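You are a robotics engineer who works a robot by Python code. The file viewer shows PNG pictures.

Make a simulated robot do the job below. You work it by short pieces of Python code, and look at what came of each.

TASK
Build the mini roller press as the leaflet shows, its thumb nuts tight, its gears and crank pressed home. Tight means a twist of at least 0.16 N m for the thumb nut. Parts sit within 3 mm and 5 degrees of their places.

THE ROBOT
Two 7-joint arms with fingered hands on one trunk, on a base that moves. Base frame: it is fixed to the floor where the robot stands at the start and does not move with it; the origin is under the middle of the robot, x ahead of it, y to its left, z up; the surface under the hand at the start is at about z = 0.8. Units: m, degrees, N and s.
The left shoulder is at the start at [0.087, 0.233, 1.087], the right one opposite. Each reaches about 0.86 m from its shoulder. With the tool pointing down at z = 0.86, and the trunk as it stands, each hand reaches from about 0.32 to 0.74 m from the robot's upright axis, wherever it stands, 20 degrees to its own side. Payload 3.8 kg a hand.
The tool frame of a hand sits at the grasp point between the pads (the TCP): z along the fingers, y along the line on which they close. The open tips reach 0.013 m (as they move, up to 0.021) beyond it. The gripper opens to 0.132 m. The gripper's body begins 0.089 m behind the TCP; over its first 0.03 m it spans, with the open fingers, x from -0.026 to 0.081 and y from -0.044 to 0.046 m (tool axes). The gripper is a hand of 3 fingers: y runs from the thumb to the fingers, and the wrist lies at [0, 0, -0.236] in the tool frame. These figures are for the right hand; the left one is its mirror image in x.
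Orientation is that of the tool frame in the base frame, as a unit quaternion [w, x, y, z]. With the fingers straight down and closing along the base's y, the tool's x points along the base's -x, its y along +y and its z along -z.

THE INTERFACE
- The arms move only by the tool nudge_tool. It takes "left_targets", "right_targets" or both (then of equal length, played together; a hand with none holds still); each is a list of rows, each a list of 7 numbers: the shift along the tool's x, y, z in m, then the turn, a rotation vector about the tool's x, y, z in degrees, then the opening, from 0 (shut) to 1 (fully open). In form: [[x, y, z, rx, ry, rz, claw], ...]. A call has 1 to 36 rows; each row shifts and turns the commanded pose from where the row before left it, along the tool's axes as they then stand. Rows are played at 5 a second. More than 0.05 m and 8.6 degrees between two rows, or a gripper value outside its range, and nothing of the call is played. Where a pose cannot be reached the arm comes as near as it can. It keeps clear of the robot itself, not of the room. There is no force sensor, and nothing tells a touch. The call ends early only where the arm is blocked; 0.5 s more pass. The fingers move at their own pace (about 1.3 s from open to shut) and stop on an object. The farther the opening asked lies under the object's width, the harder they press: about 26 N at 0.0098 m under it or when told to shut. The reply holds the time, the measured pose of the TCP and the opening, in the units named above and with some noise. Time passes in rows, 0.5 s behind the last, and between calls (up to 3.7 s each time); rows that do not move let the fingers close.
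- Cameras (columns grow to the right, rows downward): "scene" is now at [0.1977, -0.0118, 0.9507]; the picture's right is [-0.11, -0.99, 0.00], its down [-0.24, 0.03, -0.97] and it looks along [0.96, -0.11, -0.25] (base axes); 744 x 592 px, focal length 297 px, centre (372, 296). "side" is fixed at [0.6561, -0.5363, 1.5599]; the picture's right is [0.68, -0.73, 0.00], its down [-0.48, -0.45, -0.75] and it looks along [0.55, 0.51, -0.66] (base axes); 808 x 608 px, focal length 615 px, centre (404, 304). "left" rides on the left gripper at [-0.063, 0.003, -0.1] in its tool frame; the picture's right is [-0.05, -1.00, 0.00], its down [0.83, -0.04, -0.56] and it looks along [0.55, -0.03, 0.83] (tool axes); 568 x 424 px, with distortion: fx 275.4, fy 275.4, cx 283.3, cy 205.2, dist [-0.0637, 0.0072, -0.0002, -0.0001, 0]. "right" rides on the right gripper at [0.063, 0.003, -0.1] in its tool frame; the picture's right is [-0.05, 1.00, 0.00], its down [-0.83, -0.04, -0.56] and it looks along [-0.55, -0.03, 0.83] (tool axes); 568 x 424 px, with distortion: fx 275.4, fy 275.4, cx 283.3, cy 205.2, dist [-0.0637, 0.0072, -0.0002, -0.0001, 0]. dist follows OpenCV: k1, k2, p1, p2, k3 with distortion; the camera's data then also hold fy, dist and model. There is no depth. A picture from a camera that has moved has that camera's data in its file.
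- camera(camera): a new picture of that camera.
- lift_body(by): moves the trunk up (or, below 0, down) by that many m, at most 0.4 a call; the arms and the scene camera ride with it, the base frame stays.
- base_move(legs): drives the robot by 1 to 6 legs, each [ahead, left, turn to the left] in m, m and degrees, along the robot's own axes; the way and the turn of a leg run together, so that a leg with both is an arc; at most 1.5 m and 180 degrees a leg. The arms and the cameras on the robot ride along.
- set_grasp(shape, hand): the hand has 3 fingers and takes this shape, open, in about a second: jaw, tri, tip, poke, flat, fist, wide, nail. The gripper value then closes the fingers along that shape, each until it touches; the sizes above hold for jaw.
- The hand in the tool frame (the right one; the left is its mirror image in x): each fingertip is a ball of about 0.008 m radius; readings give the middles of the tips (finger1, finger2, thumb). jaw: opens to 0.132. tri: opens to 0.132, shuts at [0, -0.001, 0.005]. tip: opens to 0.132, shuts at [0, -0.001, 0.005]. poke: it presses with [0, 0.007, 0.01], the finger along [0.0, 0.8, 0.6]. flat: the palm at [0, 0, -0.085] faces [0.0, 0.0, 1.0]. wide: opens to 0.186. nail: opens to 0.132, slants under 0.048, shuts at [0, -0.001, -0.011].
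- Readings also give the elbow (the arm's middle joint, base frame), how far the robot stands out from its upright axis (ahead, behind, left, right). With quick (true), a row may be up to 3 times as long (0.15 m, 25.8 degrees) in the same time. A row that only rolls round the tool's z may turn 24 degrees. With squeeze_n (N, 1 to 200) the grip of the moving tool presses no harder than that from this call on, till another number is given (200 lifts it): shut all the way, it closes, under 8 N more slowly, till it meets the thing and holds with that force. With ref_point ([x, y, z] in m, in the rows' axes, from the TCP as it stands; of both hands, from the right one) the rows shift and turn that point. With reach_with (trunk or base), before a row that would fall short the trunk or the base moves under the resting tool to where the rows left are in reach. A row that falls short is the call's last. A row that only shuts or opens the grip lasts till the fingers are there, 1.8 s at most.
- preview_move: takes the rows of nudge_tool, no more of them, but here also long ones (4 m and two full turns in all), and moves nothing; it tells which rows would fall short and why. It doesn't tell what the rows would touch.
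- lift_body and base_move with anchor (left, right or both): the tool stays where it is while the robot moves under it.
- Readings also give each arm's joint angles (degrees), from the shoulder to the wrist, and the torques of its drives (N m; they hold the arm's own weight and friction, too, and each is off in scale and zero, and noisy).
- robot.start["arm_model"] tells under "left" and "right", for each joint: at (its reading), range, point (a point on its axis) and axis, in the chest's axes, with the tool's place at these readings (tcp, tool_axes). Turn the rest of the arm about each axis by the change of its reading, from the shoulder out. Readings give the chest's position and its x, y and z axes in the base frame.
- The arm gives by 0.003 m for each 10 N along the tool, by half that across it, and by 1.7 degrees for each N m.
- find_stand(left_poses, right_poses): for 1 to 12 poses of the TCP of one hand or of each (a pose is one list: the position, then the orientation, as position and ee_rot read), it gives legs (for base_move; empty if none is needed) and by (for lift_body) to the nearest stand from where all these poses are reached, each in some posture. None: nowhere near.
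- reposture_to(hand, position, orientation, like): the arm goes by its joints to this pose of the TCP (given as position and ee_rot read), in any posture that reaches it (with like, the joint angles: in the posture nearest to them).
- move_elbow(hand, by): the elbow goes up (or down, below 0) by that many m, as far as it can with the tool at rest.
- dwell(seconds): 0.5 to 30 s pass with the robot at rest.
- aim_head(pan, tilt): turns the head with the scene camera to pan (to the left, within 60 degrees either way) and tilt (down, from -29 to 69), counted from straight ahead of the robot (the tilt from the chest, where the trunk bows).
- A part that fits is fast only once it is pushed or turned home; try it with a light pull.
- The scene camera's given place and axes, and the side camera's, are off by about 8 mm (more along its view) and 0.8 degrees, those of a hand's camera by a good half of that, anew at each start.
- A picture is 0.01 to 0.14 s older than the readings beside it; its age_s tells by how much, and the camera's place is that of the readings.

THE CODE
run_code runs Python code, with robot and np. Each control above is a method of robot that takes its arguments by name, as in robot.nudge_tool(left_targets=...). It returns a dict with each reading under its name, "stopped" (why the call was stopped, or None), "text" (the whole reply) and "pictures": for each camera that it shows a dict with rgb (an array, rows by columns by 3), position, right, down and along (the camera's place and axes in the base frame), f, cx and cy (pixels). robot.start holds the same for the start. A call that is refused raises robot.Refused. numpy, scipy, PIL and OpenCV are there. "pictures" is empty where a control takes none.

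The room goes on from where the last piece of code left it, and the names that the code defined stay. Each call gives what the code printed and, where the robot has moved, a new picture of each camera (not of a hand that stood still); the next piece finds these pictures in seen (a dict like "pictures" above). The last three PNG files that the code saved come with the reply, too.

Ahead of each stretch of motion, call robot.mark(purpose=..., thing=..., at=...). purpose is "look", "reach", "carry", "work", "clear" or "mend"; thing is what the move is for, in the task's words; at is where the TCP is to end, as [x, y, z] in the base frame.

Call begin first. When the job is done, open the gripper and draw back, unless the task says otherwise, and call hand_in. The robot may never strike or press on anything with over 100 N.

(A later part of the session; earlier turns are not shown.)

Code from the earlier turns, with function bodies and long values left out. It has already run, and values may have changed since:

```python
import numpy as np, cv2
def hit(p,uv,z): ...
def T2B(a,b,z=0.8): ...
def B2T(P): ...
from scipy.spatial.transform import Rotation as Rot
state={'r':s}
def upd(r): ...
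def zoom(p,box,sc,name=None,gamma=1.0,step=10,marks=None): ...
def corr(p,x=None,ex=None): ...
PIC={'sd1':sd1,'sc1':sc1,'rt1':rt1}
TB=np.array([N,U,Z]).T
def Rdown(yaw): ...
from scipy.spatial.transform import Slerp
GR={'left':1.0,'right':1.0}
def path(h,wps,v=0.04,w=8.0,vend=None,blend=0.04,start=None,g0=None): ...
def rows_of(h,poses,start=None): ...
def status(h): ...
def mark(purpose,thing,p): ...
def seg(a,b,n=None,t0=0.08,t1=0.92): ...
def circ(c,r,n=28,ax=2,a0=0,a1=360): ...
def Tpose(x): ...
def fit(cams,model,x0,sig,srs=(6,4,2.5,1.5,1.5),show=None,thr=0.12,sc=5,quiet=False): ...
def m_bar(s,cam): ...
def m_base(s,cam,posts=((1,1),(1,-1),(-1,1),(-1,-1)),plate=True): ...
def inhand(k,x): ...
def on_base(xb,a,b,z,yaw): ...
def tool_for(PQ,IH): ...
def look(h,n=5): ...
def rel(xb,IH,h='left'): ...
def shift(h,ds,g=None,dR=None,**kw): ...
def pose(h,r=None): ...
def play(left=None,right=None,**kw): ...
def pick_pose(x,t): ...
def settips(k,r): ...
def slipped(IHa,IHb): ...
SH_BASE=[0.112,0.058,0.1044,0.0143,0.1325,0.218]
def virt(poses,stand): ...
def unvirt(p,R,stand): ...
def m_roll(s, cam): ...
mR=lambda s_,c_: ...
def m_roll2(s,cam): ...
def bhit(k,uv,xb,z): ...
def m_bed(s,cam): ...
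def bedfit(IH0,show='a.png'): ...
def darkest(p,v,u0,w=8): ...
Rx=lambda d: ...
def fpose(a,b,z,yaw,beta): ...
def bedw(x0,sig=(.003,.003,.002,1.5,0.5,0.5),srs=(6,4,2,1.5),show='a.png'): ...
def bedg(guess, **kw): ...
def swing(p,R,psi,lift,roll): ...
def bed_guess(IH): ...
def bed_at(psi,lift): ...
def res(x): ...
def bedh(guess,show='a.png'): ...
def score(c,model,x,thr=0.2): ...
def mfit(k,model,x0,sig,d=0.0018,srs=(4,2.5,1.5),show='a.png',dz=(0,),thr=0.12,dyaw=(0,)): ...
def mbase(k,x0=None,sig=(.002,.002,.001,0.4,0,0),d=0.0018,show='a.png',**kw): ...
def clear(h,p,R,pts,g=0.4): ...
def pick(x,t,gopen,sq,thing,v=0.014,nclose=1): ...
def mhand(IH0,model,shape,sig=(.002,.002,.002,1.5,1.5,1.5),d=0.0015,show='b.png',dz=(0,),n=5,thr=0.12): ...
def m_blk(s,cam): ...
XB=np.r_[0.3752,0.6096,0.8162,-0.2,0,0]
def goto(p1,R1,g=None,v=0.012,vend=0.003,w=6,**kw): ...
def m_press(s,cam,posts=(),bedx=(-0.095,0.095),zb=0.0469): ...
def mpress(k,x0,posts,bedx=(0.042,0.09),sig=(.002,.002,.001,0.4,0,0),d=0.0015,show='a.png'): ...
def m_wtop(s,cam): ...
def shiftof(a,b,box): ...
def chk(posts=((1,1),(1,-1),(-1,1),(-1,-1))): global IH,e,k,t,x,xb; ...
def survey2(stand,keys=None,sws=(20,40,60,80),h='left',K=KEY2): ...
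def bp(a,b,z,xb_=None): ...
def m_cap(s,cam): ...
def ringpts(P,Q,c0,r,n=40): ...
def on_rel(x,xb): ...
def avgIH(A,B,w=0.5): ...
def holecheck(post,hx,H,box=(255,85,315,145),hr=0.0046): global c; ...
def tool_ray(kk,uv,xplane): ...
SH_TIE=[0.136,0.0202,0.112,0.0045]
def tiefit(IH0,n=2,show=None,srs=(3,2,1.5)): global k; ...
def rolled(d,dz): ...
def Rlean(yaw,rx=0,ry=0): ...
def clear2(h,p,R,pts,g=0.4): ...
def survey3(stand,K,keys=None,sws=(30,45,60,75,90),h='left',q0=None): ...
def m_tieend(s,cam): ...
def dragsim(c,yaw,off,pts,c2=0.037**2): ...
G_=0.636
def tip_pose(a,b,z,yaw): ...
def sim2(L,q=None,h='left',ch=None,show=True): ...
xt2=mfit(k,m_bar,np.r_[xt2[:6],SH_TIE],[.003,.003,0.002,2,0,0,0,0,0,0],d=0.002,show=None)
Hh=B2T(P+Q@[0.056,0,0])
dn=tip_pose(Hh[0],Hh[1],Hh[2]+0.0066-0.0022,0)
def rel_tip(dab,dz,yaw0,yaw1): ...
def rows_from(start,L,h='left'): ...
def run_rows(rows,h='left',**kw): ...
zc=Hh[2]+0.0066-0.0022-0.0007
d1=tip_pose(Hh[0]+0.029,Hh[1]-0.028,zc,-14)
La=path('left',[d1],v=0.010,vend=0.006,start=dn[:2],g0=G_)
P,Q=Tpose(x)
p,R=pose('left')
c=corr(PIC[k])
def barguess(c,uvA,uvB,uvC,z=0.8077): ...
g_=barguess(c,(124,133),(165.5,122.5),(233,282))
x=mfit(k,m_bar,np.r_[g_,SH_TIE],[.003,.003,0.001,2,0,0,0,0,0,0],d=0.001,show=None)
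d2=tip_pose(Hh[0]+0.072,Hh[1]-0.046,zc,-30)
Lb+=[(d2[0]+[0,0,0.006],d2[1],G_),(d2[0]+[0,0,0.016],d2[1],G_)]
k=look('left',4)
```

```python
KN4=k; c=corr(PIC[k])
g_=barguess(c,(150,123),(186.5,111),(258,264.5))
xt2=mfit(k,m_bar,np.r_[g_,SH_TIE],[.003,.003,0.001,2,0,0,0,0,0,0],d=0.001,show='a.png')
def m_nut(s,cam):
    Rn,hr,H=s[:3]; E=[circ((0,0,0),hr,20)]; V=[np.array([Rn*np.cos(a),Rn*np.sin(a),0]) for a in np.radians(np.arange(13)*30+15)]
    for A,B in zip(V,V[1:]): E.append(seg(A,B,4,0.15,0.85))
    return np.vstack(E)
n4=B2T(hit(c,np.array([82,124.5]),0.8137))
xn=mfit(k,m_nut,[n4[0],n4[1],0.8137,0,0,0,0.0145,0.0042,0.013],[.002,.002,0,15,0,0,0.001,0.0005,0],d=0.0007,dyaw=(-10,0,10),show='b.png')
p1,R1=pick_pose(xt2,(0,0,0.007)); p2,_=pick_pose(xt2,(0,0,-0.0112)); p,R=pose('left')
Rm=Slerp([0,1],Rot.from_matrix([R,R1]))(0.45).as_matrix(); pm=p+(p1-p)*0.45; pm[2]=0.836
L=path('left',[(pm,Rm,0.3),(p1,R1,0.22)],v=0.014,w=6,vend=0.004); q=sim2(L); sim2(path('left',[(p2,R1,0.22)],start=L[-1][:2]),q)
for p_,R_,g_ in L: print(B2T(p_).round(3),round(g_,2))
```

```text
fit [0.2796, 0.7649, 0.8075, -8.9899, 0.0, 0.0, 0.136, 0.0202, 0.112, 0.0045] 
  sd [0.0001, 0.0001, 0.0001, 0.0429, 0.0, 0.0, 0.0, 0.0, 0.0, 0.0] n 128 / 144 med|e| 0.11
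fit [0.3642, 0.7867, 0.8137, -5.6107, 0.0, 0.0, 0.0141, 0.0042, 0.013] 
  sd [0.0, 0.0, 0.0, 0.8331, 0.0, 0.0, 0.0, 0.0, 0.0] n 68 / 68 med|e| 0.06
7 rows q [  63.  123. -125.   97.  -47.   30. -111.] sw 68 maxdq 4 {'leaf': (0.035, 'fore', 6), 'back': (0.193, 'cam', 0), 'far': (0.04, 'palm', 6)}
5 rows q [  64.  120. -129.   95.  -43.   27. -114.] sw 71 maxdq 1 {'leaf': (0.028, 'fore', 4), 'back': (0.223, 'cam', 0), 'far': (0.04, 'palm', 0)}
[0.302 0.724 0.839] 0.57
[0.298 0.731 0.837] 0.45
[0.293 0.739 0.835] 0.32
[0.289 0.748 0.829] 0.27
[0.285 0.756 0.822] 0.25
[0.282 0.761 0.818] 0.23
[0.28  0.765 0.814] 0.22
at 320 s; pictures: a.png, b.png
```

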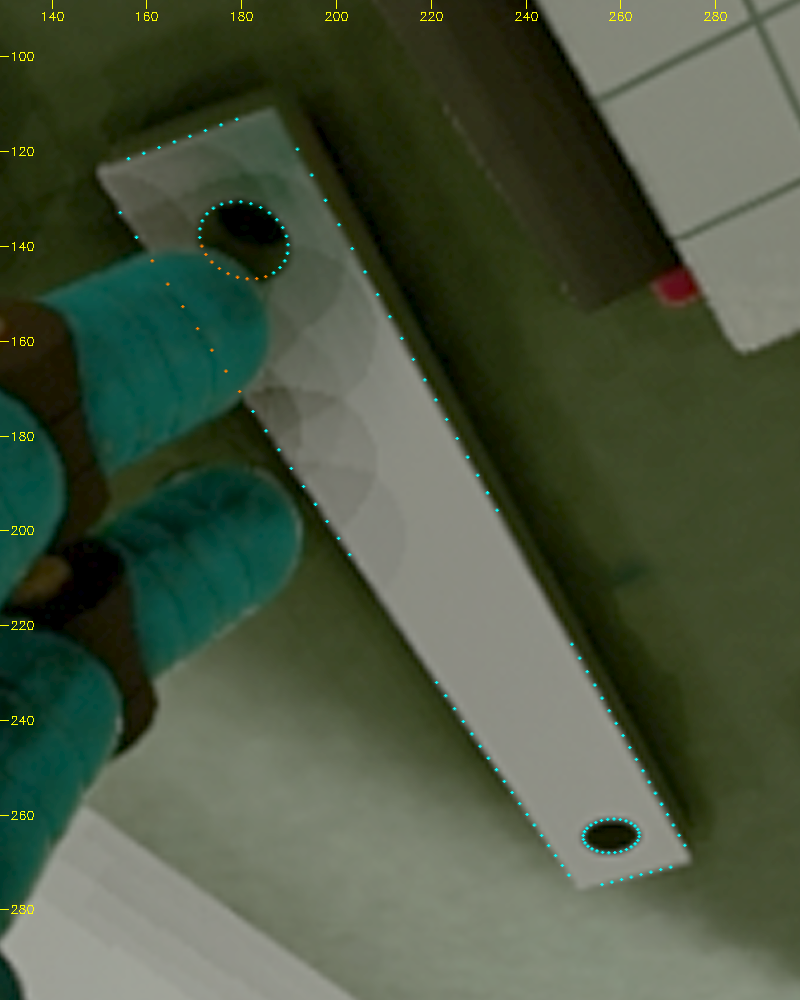

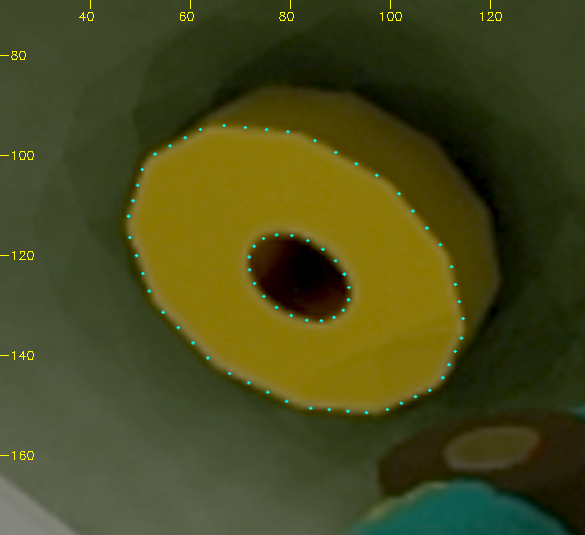

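```python
mark('reach','second steel tie bar',p2); play(left=L)
k=look('left',4)
xt2=mfit(k,m_bar,np.r_[xt2[:4],0,0,SH_TIE],[.003,.003,0.003,2,0,0,0,0,0,0],d=0.0015,show=None); inhand(k,xt2)
p2,R2=pick_pose(xt2,(0,-0.0008,-0.0116))
play(left=path('left',[(p2,R2,0.22)],v=0.007,vend=0.002))
r=upd(robot.nudge_tool(left_targets=[[0,0,0,0,0,0,0]],squeeze_n=16)); GR['left']=0
r=upd(robot.nudge_tool(left_targets=[[0,0,0,0,0,0,0]]*2)); status('left')
IH=tiefit((np.array([0,-0.001,-0.0105]),np.diag([-1.,1,-1])),3,show='b.png',srs=(5,3,2,1.5))
zoom(PIC[k],(130,110,440,290),4.4,'a.png',0.55,step=20)
```

```text
["left joints allow a turn about the tool's z of: [70.0, -350.0]"]
left t=322.3 TCP [0.2779 0.7665 0.812 ] yaw -9.1 tilt 0.3 w 0.0299 q [65.3, 123.4, -127.3, 96.8, -49.0, 29.8, -109.6] sw 67 {'leaf': (0.024, 'fore'), 'back': (0.223, 'cam'), 'far': (0.025, 'fing')}
   tips [[-0.0114, 0.0217, -0.011], [0.0112, 0.0222, -0.0111], [0.0002, -0.0239, -0.0124]] tq [-0.67, 7.79, 2.98, -2.85, -0.08, -0.05, 0.05]
   err mm [-1.7  1.6 -2.5] deg [-0.28  0.2   0.14]
fit [0.2797, 0.7655, 0.8072, -9.0406, 0.0, 0.0, 0.136, 0.0202, 0.112, 0.0045] 
  sd [0.0, 0.0, 0.0001, 0.0266, 0.0, 0.0, 0.0, 0.0, 0.0, 0.0] n 144 / 144 med|e| 0.13
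in hand t [-0.9 -0.8  6.7] rot [ 0.17 -0.23 -0.02]
["left joints allow a turn about the tool's z of: [70.0, -350.0]"]
left t=323.8 TCP [0.278  0.7645 0.7965] yaw -9.0 tilt 0.3 w 0.0284 q [59.7, 119.8, -125.5, 95.6, -41.3, 26.1, -115.0] sw 72 {'leaf': (0.02, 'fore'), 'back': (0.223, 'cam'), 'far': (0.027, 'fing')}
   tips [[-0.0114, 0.0217, -0.011], [0.0112, 0.0222, -0.0111], [0.0008, -0.0232, -0.0128]] tq [0.23, 8.18, 0.99, -3.01, -0.13, -0.29, 0.0]
   err mm [-1.9 -1.8  0.9] deg [-0.25  0.04 -0.07]
left t=325.1 TCP [0.279  0.7654 0.796 ] yaw -9.0 tilt 0.2 w 0.0165 q [59.6, 119.6, -125.6, 95.5, -41.0, 25.9, -115.2] sw 73 {'leaf': (0.02, 'fore'), 'back': (0.222, 'cam'), 'far': (0.028, 'fing')}
   tips [[-0.0117, 0.0151, -0.0119], [0.0121, 0.0143, -0.0121], [-0.0004, -0.0177, -0.0128]] tq [0.47, 8.51, 1.84, -2.74, 0.07, 0.13, -0.05]
fit [0.2801, 0.7647, 0.8071, -9.0018, 0.0497, 0.2436, 0.136, 0.0202, 0.112, 0.0045] 
  sd [0.0, 0.0, 0.0001, 0.0251, 0.1176, 0.0, 0.0, 0.0, 0.0, 0.0] n 138 / 144 med|e| 0.16
in hand t [  0.4  -1.2 -11. ] rot [ 0.   -0.06 -0.04]
at 325 s; pictures: scene, left, side, b.png, a.png
```

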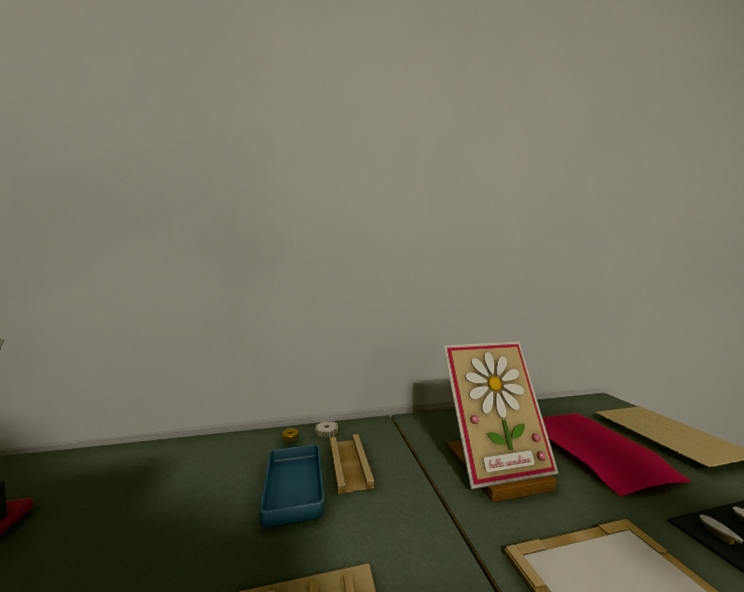

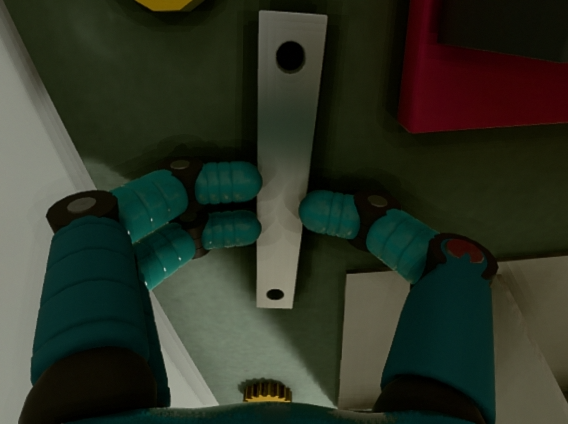

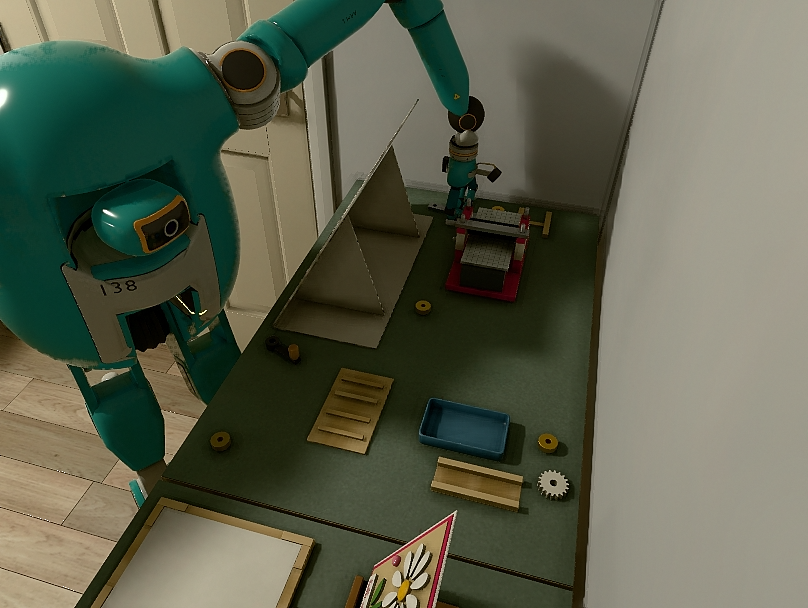

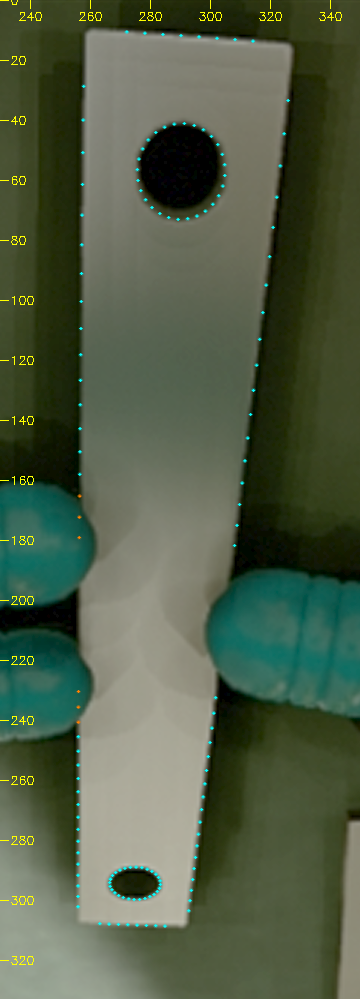

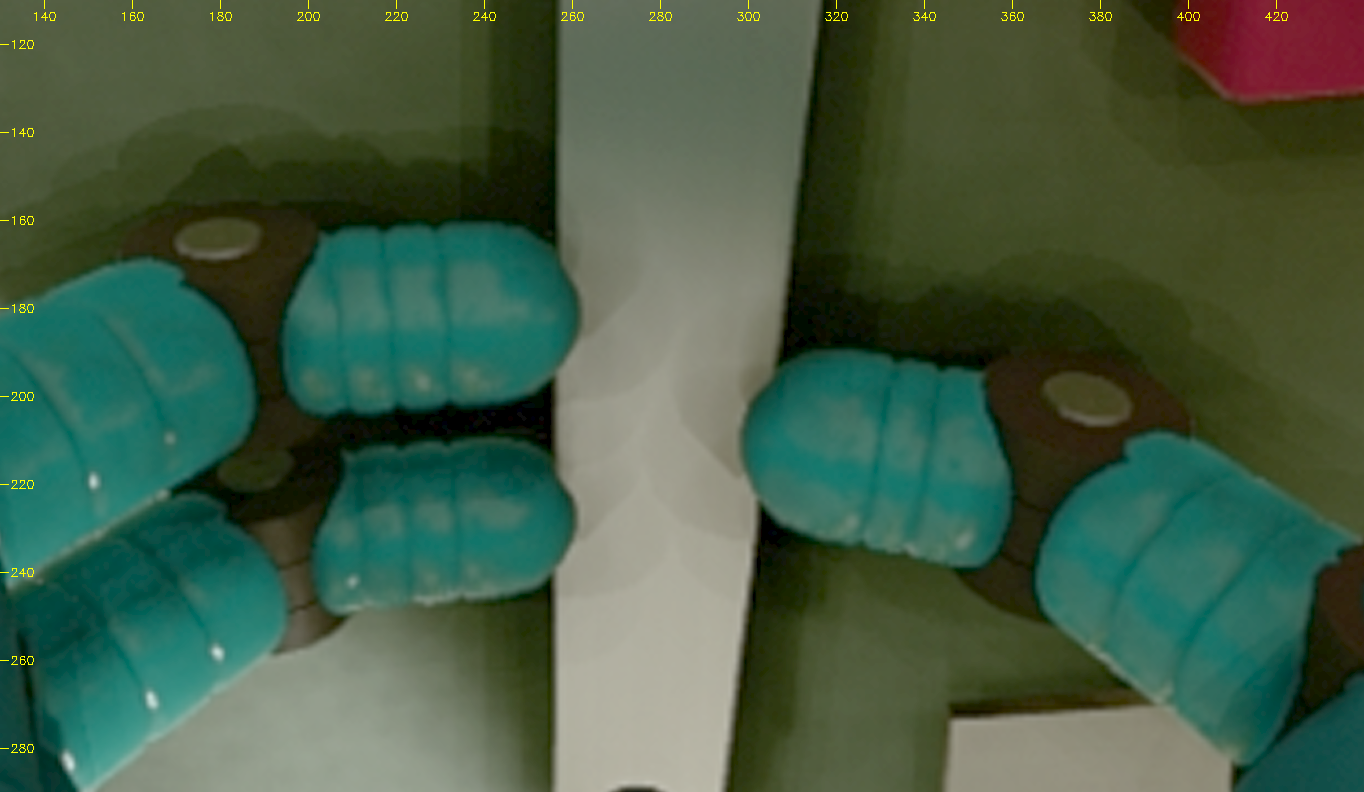

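```python
mark('carry','second steel tie bar',T2B(0.375,0.6386,0.90))
shift('left',[(0,0,0.007),(0.001,0,0.011)])
IH0=IH; IH=tiefit(IH,2,srs=(5,3,2,1.5))
if abs(IH[0][2]-IH0[0][2])<0.0025 and state['r']['left_width']>0.012:
    ph,Rh=tool_for(on_base(XB,0,0.029,0.1185,0),IH)
    L=path('left',[(T2B(0.305,0.755,0.915),Rdown(-5),0),(ph+TB@[-0.02,0.04,0.006],Rh,0),(ph,Rh,0)],v=0.026,vend=0.004,blend=0.04); sim2(L)
    play(left=L)
    def m_tie(s,cam):
        L_,Wd,D,hr,H=s[:5]; return np.vstack([circ((D/2,0,0),hr),circ((-D/2,0,0),hr),seg((L_/2,-Wd/2,0),(L_/2,Wd/2,0),8,0.2,0.8),seg((-L_/2,-Wd/2,0),(-L_/2,Wd/2,0),10,0.1,0.9),seg((0.024,-Wd/2,0),(L_/2,-Wd/2,0),14),seg((-L_/2,-Wd/2,0),(-0.02,-Wd/2,0),10)])
    k=look('left',5)
    zoom(PIC[k],(200,0,400,320),3.2,'a.png',0.55,step=20); zoom(PIC[k],(262,25,322,85),12,'b.png',0.5)
```

```text
["left joints allow a turn about the tool's z of: [70.0, -350.0]"]
left t=326.5 TCP [0.2787 0.7648 0.8128] yaw -9.1 tilt 0.2 w 0.0126 q [58.3, 122.5, -121.7, 97.0, -44.6, 28.6, -112.3] sw 70 {'leaf': (0.027, 'fore'), 'back': (0.222, 'cam'), 'far': (0.029, 'fing')}
   tips [[-0.0124, 0.014, -0.0109], [0.0127, 0.014, -0.0111], [0.0006, -0.0175, -0.0115]] tq [-0.39, 9.21, 2.8, -3.23, -0.08, -0.12, 0.06]
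   err mm [-3.  -1.1 -1.3] deg [0.06 0.03 0.09]
in hand t [  0.3  -1.5 -10.1] rot [-0.01  2.5   0.5 ]
12 rows q [ 51. 127. -83. 105. -63.  50. -71.] sw 45 maxdq 6 {'leaf': (0.043, 'fore', 0), 'back': (0.131, 'cam', 11), 'far': (0.043, 'palm', 0)}
["left joints allow a turn about the tool's z of: [100.0, -290.0]"]
left t=329.4 TCP [0.3745 0.6407 0.9257] yaw 0.2 tilt 2.5 w 0.0117 q [50.2, 126.9, -82.4, 104.5, -62.5, 50.0, -71.2] sw 46 {'leaf': (0.133, 'fore'), 'back': (0.13, 'cam'), 'far': (0.085, 'elbow')}
   tips [[-0.0121, 0.0148, -0.0097], [0.0111, 0.0137, -0.01], [0.0006, -0.0175, -0.0115]] tq [2.78, 11.09, 5.13, -3.27, 0.07, -0.22, -0.05]
   err mm [-1.6  0.6  1. ] deg [0.09 0.02 0.07]
at 329 s; pictures: scene, left, side, a.png, b.png
```

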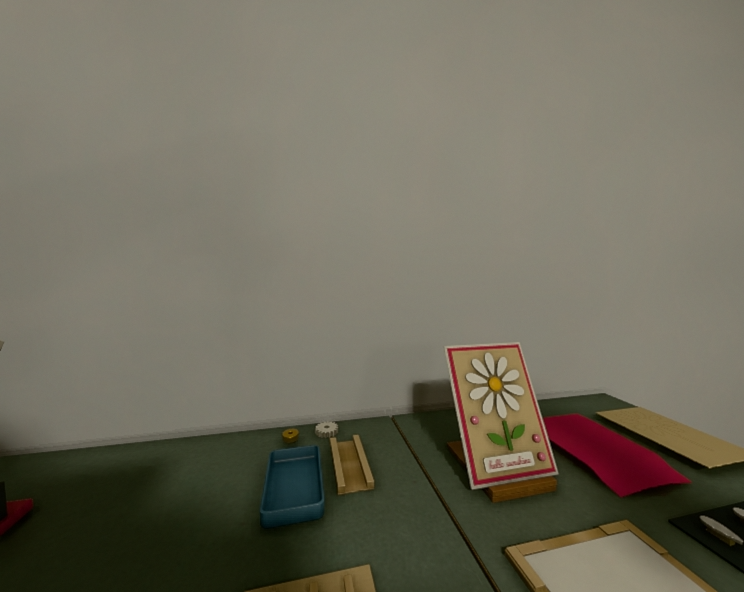

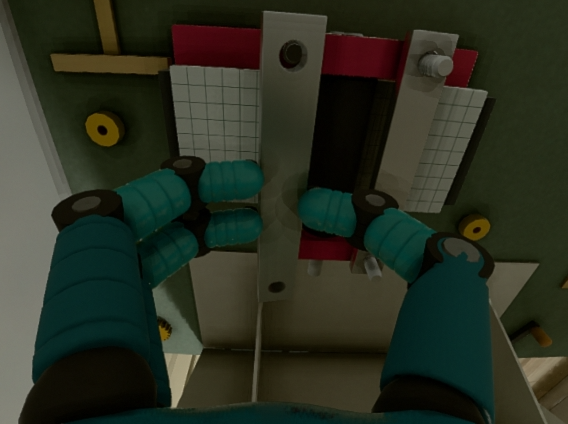

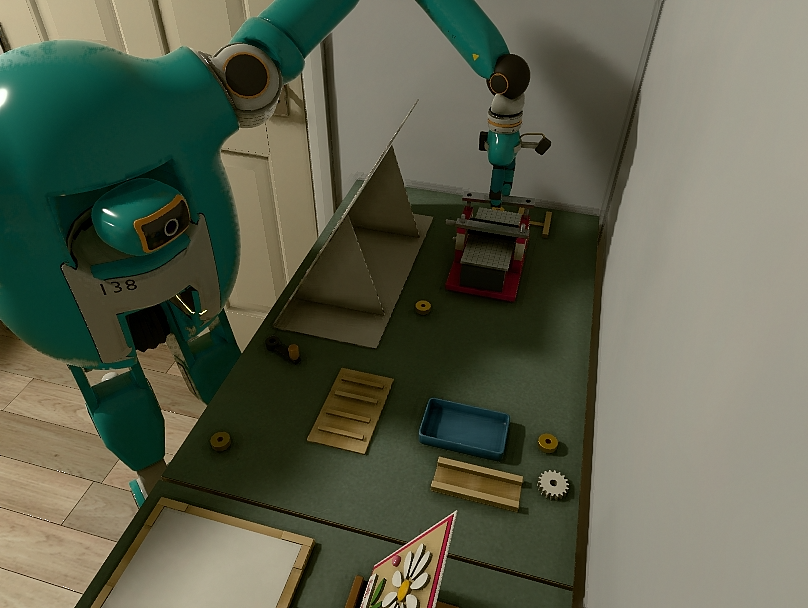

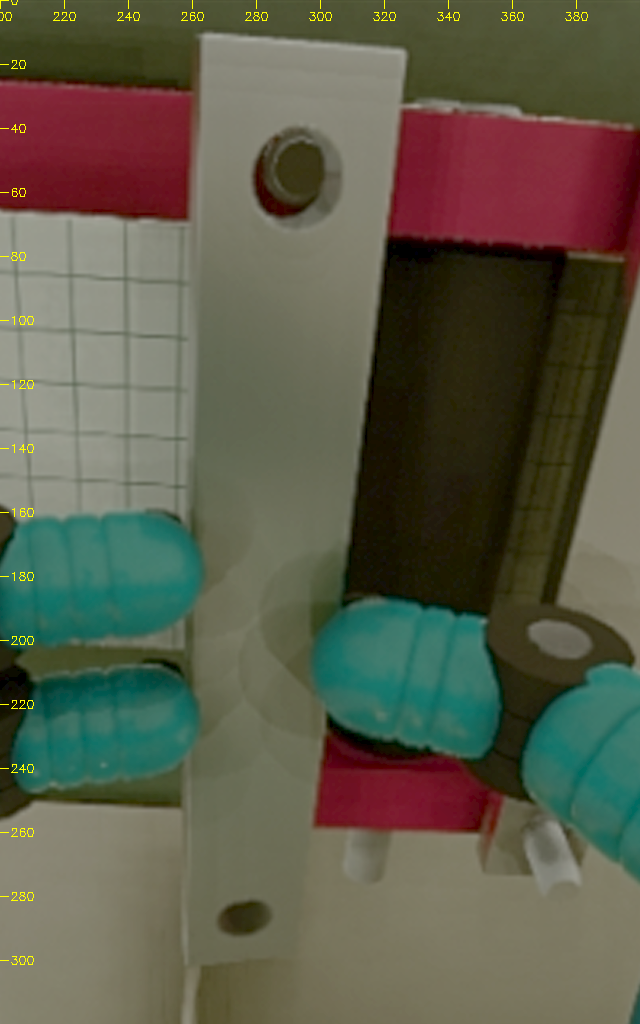

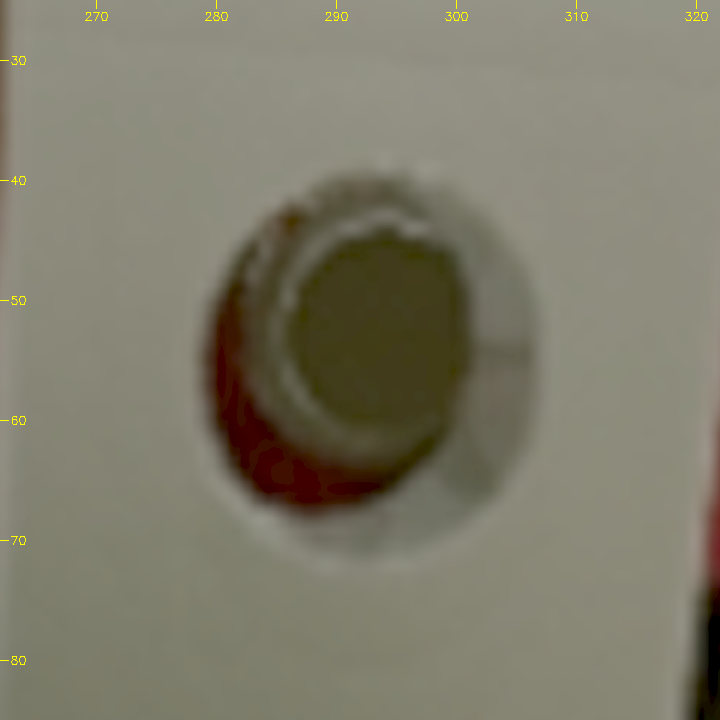

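```python
def m_tie(s,cam):
    L_,Wd,D,hr,H=s[:5]
    return np.vstack([circ((D/2,0,0),hr,28),circ((-D/2,0,0),hr,28),circ((D/2,0,-H),hr,16,2,-170,-70),seg((L_/2,-Wd/2,0),(L_/2,Wd/2,0),10,0.1,0.9),seg((-L_/2,-Wd/2,0),(-L_/2,Wd/2,0),14,0.1,0.9),seg((0.02,-Wd/2,0),(L_/2,-Wd/2,0),20),seg((-L_/2,-Wd/2,0),(-0.022,-Wd/2,0),12)])
c=corr(PIC[k]); best=None
for rl in(6,9,12):
  for dz in(0,-0.001,-0.002):
    for dp in(0,-2):
        g_=np.r_[bed_guess(IH),SH_TIE,0.0072]; g_[5]+=rl; g_[2]+=dz; g_[4]+=dp
        y=fit([c],m_tie,g_,[.002,.002,.002,1.5,3,6,0,0,0,0,0],srs=(3,2,1.5),quiet=True,thr=0.07); s_=score(c,m_tie,y)
        if best is None or s_>best[0]: best=(s_,y)
x=fit([c],m_tie,best[1],[.002,.002,.002,1.5,3,6,0,0,0,0,0],srs=(1.5,),show='b.png',thr=0.07); IH=inhand(k,x)
def m_press2(s,cam):
    E=[m_base(s,cam,posts=((1,-1),(-1,-1)),plate=False),circ((0.056,0.029,0.1044),0.00285,20,2,-10,200),seg((0.0439,0.05,0.0469),(0.0439,0.09,0.0469),20),seg((-0.02,0.095+0.0005,0.0469),(0.04,0.0955,0.0469),0+6)]
    return np.vstack(E)
xb=mfit(k,m_press2,list(XB[:6])+SH_BASE,[.002,.002,.001,0.4,0,0]+[0]*6,d=0.0012,show='a.png'); t,e=rel(xb,IH)
P,Q=Tpose(xb); p,R=pose('left')
for sx in(1,-1): print('hole bottom rel post mm',((Q.T@(p+R@(IH[0]+IH[1]@[sx*0.056,0,-0.0072])-P)-[sx*0.056,0.029,0.1044])*1000).round(2))
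```

```text
fit [0.3749, 0.6392, 0.9316, 0.0759, -2.5641, 9.6879, 0.136, 0.0202, 0.112, 0.0045, 0.0072] 
  sd [0.0, 0.0, 0.0002, 0.0361, 0.184, 0.4282, 0.0, 0.0, 0.0, 0.0, 0.0] n 127 / 128 med|e| 0.18
in hand t [ 0.3 -2.  -6.2] rot [-9.77 -0.15  0.13]
fit [0.3754, 0.6107, 0.8166, -0.7038, 0.0, 0.0, 0.112, 0.058, 0.1044, 0.0143, 0.1325, 0.218] 
  sd [0.0, 0.0001, 0.0002, 0.0454, 0.0, 0.0, 0.0, 0.0, 0.0, 0.0, 0.0, 0.0] n 76 / 94 med|e| 0.35
part on base mm [ -0.85  28.52 114.97] yaw,pitch,roll [ 0.78 -2.56  9.69]
hole bottom rel post mm [-0.61  1.49  5.98]
hole bottom rel post mm [-0.49 -0.03  0.97]
at 329 s; pictures: b.png, a.png
```

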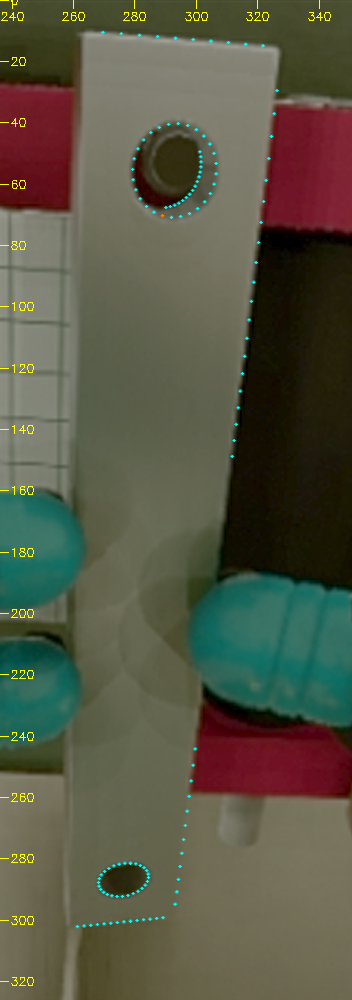

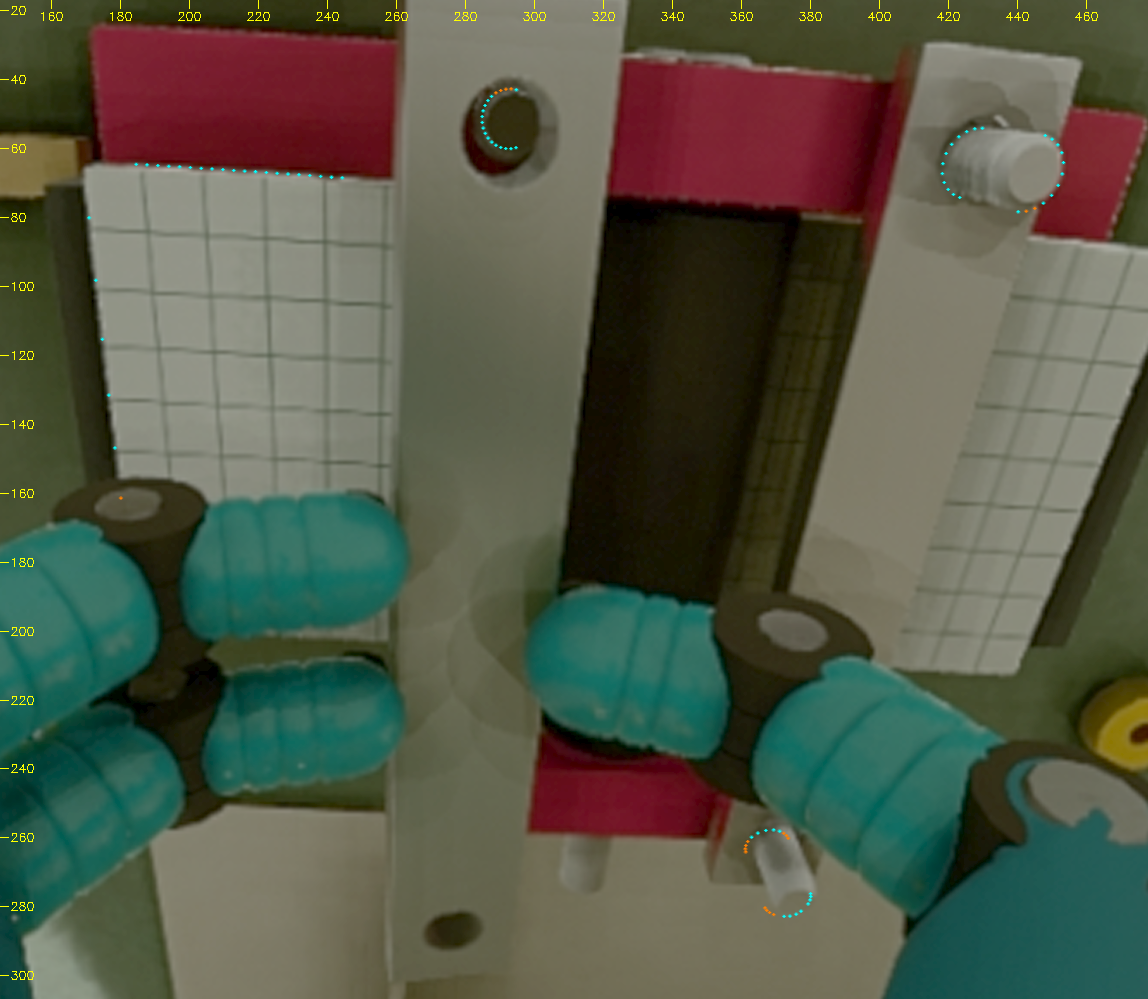

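```python
xb_=xb.copy(); xb_[3]=-0.25; xb_[1]-=0.0008; xb_[0]+=0.0000; rel(xb_,IH)
p1,R1=tool_for(on_base(xb_,-0.0003,0.029,0.1150,0),IH)
L=path('left',[(p1,R1,0)],v=0.004,w=4,vend=0.002); sim2(L); play(left=L)
k=look('left',5); c=corr(PIC[k])
x=fit([c],m_tie,np.r_[bed_guess(IH),SH_TIE,0.0072],[.002,.002,.002,1.5,3,6,0,0,0,0,0],srs=(3,2,1.5),show='b.png',thr=0.07); IH2=inhand(k,x); slipped(IH,IH2); IH=IH2
def m_press3(s,cam):
    return np.vstack([m_base(s,cam,posts=((1,-1),(-1,-1)),plate=False),seg((0.0439,0.05,0.0469),(0.0439,0.09,0.0469),12)])
xb=mfit(k,m_press3,list(xb_[:6])+SH_BASE,[.002,.002,.001,0.15,0,0]+[0]*6,d=0.001,show='c.png',thr=0.08); t,e=rel(xb,IH)
holecheck((1,1),0.056,0.0072,box=(262,25,322,85),hr=0.0045)
```

```text
part on base mm [ -0.63  29.32 114.97] yaw,pitch,roll [ 0.33 -2.56  9.69]
4 rows q [ 55. 125. -89.  97. -46.  53. -88.] sw 46 maxdq 5 {'leaf': (0.137, 'brk', 0), 'back': (0.126, 'cam', 3), 'far': (0.104, 'elbow', 3)}
["left joints allow a turn about the tool's z of: [90.0, -310.0]"]
left t=330.6 TCP [0.3736 0.6394 0.9259] yaw -0.1 tilt 10.0 w 0.0117 q [54.6, 125.8, -89.3, 97.3, -46.3, 52.4, -87.7] sw 47 {'leaf': (0.132, 'fore'), 'back': (0.127, 'cam'), 'far': (0.081, 'elbow')}
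   tips [[-0.0121, 0.0148, -0.0097], [0.0111, 0.0137, -0.01], [0.0006, -0.0175, -0.0115]] tq [2.2, 9.75, 5.62, -3.89, 0.1, -0.01, 0.03]
   err mm [-1.9 -0.4  0.7] deg [ 0.26 -0.25  0.02]
fit [0.3742, 0.6396, 0.9328, -0.1939, -0.4045, -0.0652, 0.136, 0.0202, 0.112, 0.0045, 0.0072] 
  sd [0.0, 0.0001, 0.0002, 0.0508, 0.1603, 0.414, 0.0, 0.0, 0.0, 0.0, 0.0] n 127 / 128 med|e| 0.17
in hand t [ 0.3 -1.9 -6.3] rot [-9.83 -0.33  0.11]
slip mm 0.2 deg 0.2
fit [0.3748, 0.6103, 0.8159, -0.6386, 0.0, 0.0, 0.112, 0.058, 0.1044, 0.0143, 0.1325, 0.218] 
  sd [0.0, 0.0001, 0.0002, 0.0398, 0.0, 0.0, 0.0, 0.0, 0.0, 0.0, 0.0, 0.0] n 55 / 60 med|e| 0.26
part on base mm [ -0.93  29.25 116.86] yaw,pitch,roll [ 0.44 -0.4  -0.07]
at 331 s; pictures: scene, left, side, b.png, c.png, a.png
```

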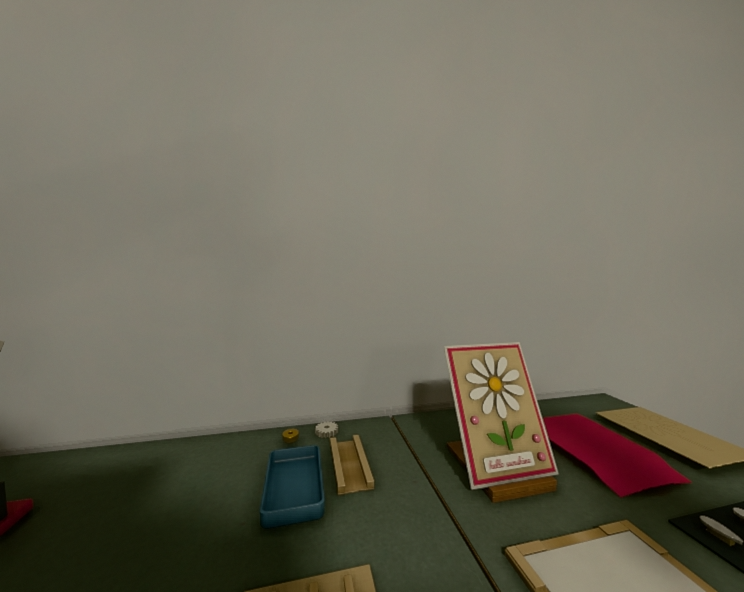

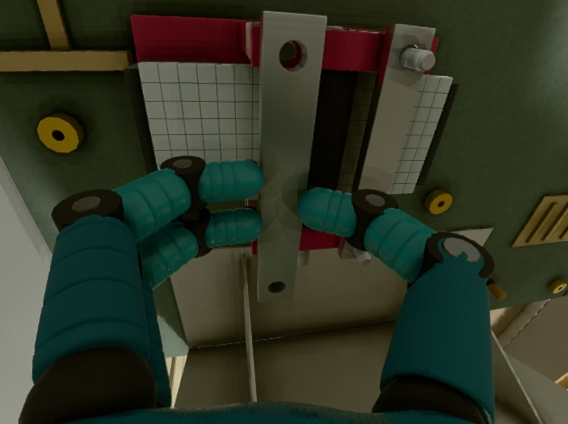

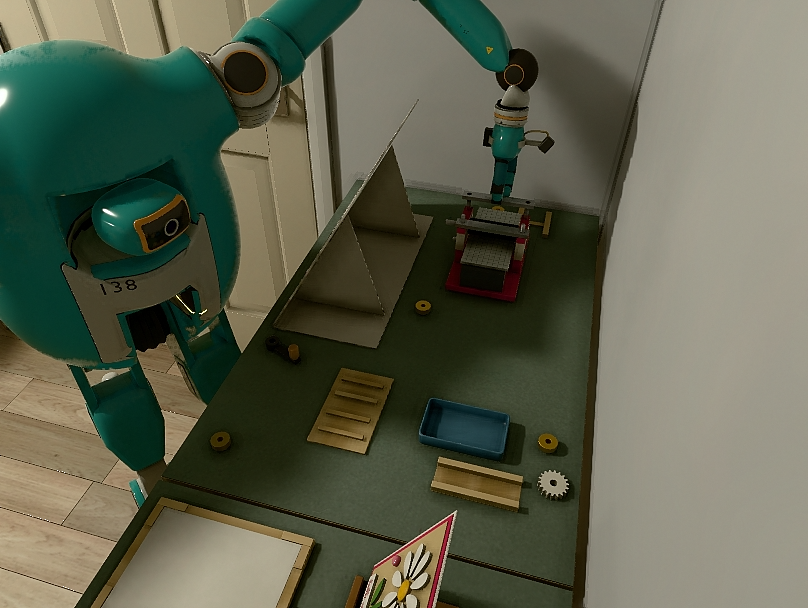

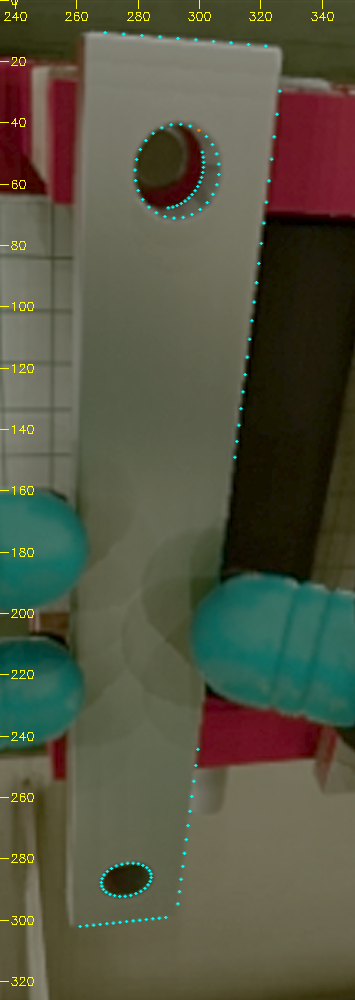

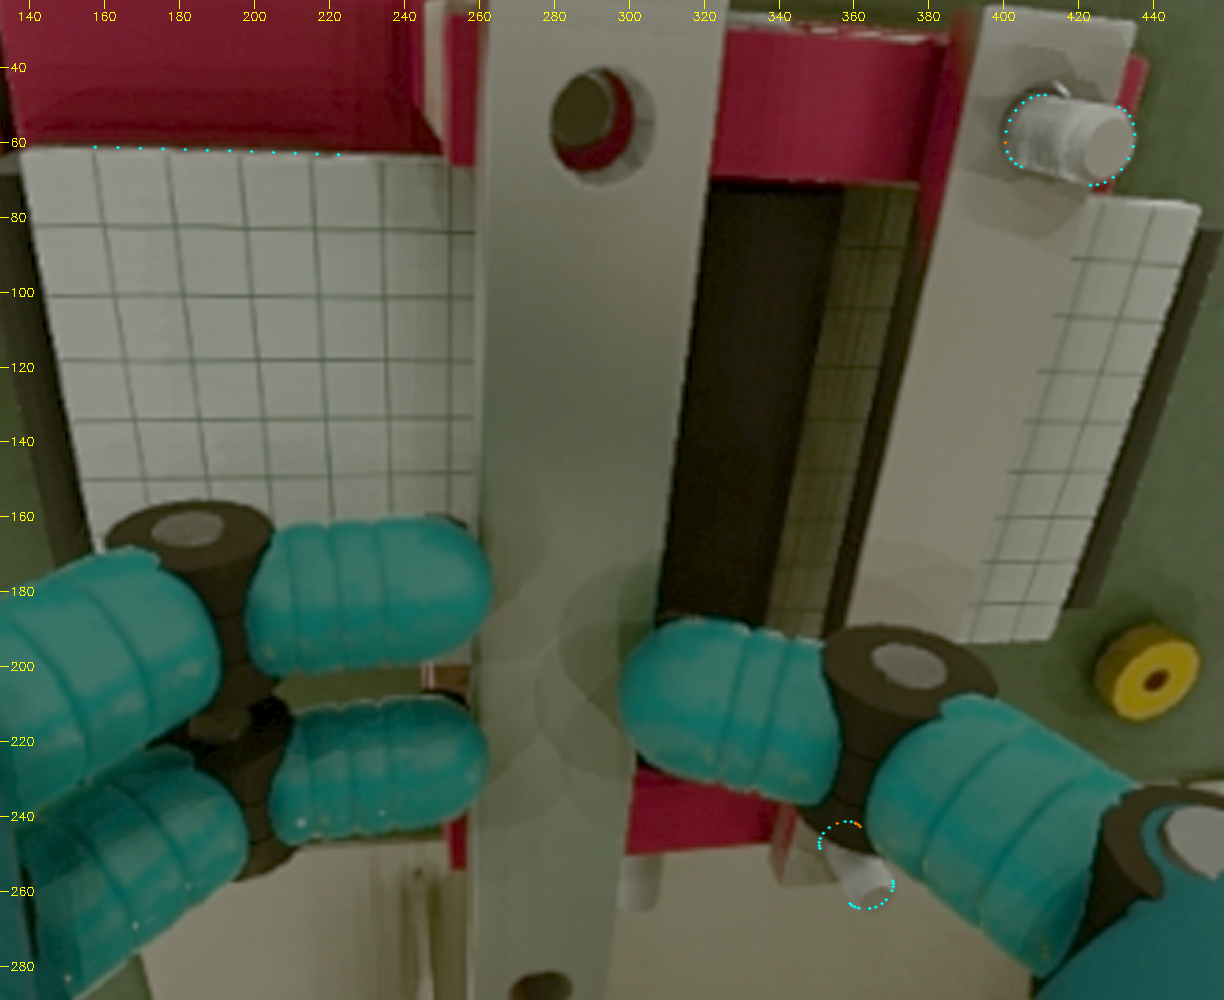

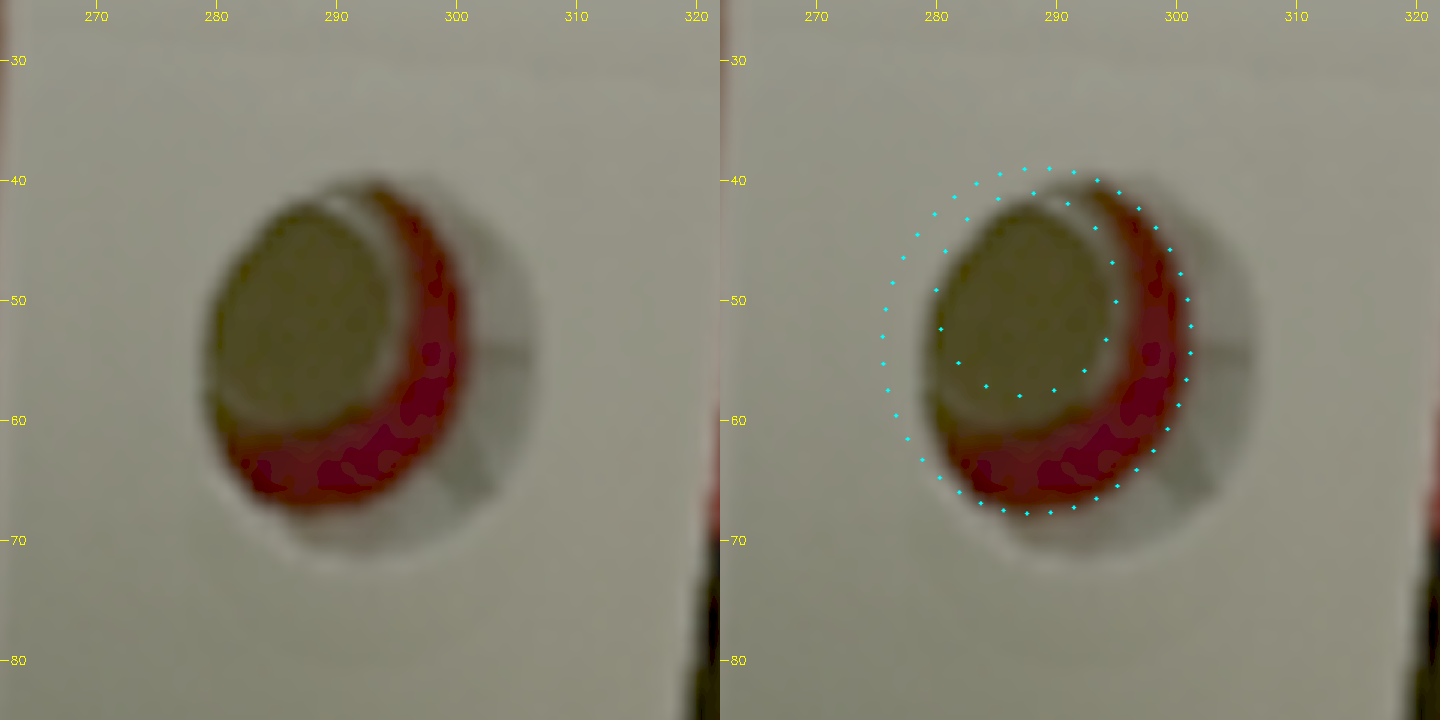

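```python
shift('left',[(0.0004,-0.0001,-0.002),(0,0,-0.003),(0,0,-0.003),(0,0,-0.003),(0,0,-0.002)])
k=look('left',3); zoom(PIC[k],(200,0,400,320),3.2,'a.png',0.55,step=20)
x=fit([corr(PIC[k])],m_tie,np.r_[bed_guess(IH),SH_TIE,0.0072],[.002,.002,.002,1.5,3,6,0,0,0,0,0],srs=(3,2,1.5),quiet=True,thr=0.07); IH2=inhand(k,x); slipped(IH,IH2)
```

```text
["left joints allow a turn about the tool's z of: [90.0, -310.0]"]
left t=331.9 TCP [0.3747 0.6391 0.9117] yaw -0.1 tilt 9.9 w 0.0117 q [54.0, 124.3, -90.3, 97.0, -46.1, 50.4, -88.1] sw 48 {'leaf': (0.126, 'fore'), 'back': (0.126, 'cam'), 'far': (0.082, 'elbow')}
   tips [[-0.0121, 0.0148, -0.0097], [0.0111, 0.0137, -0.01], [0.0006, -0.0175, -0.0115]] tq [2.19, 10.42, 5.16, -3.57, 0.21, -0.14, -0.01]
   err mm [-0.2 -1.1 -1.5] deg [-0.02 -0.06  0.01]
in hand t [ 0.4 -1.7 -7.5] rot [-9.66 -1.31 -0.05]
slip mm 1.2 deg 1.0
at 332 s; pictures: scene, left, side, a.png
```

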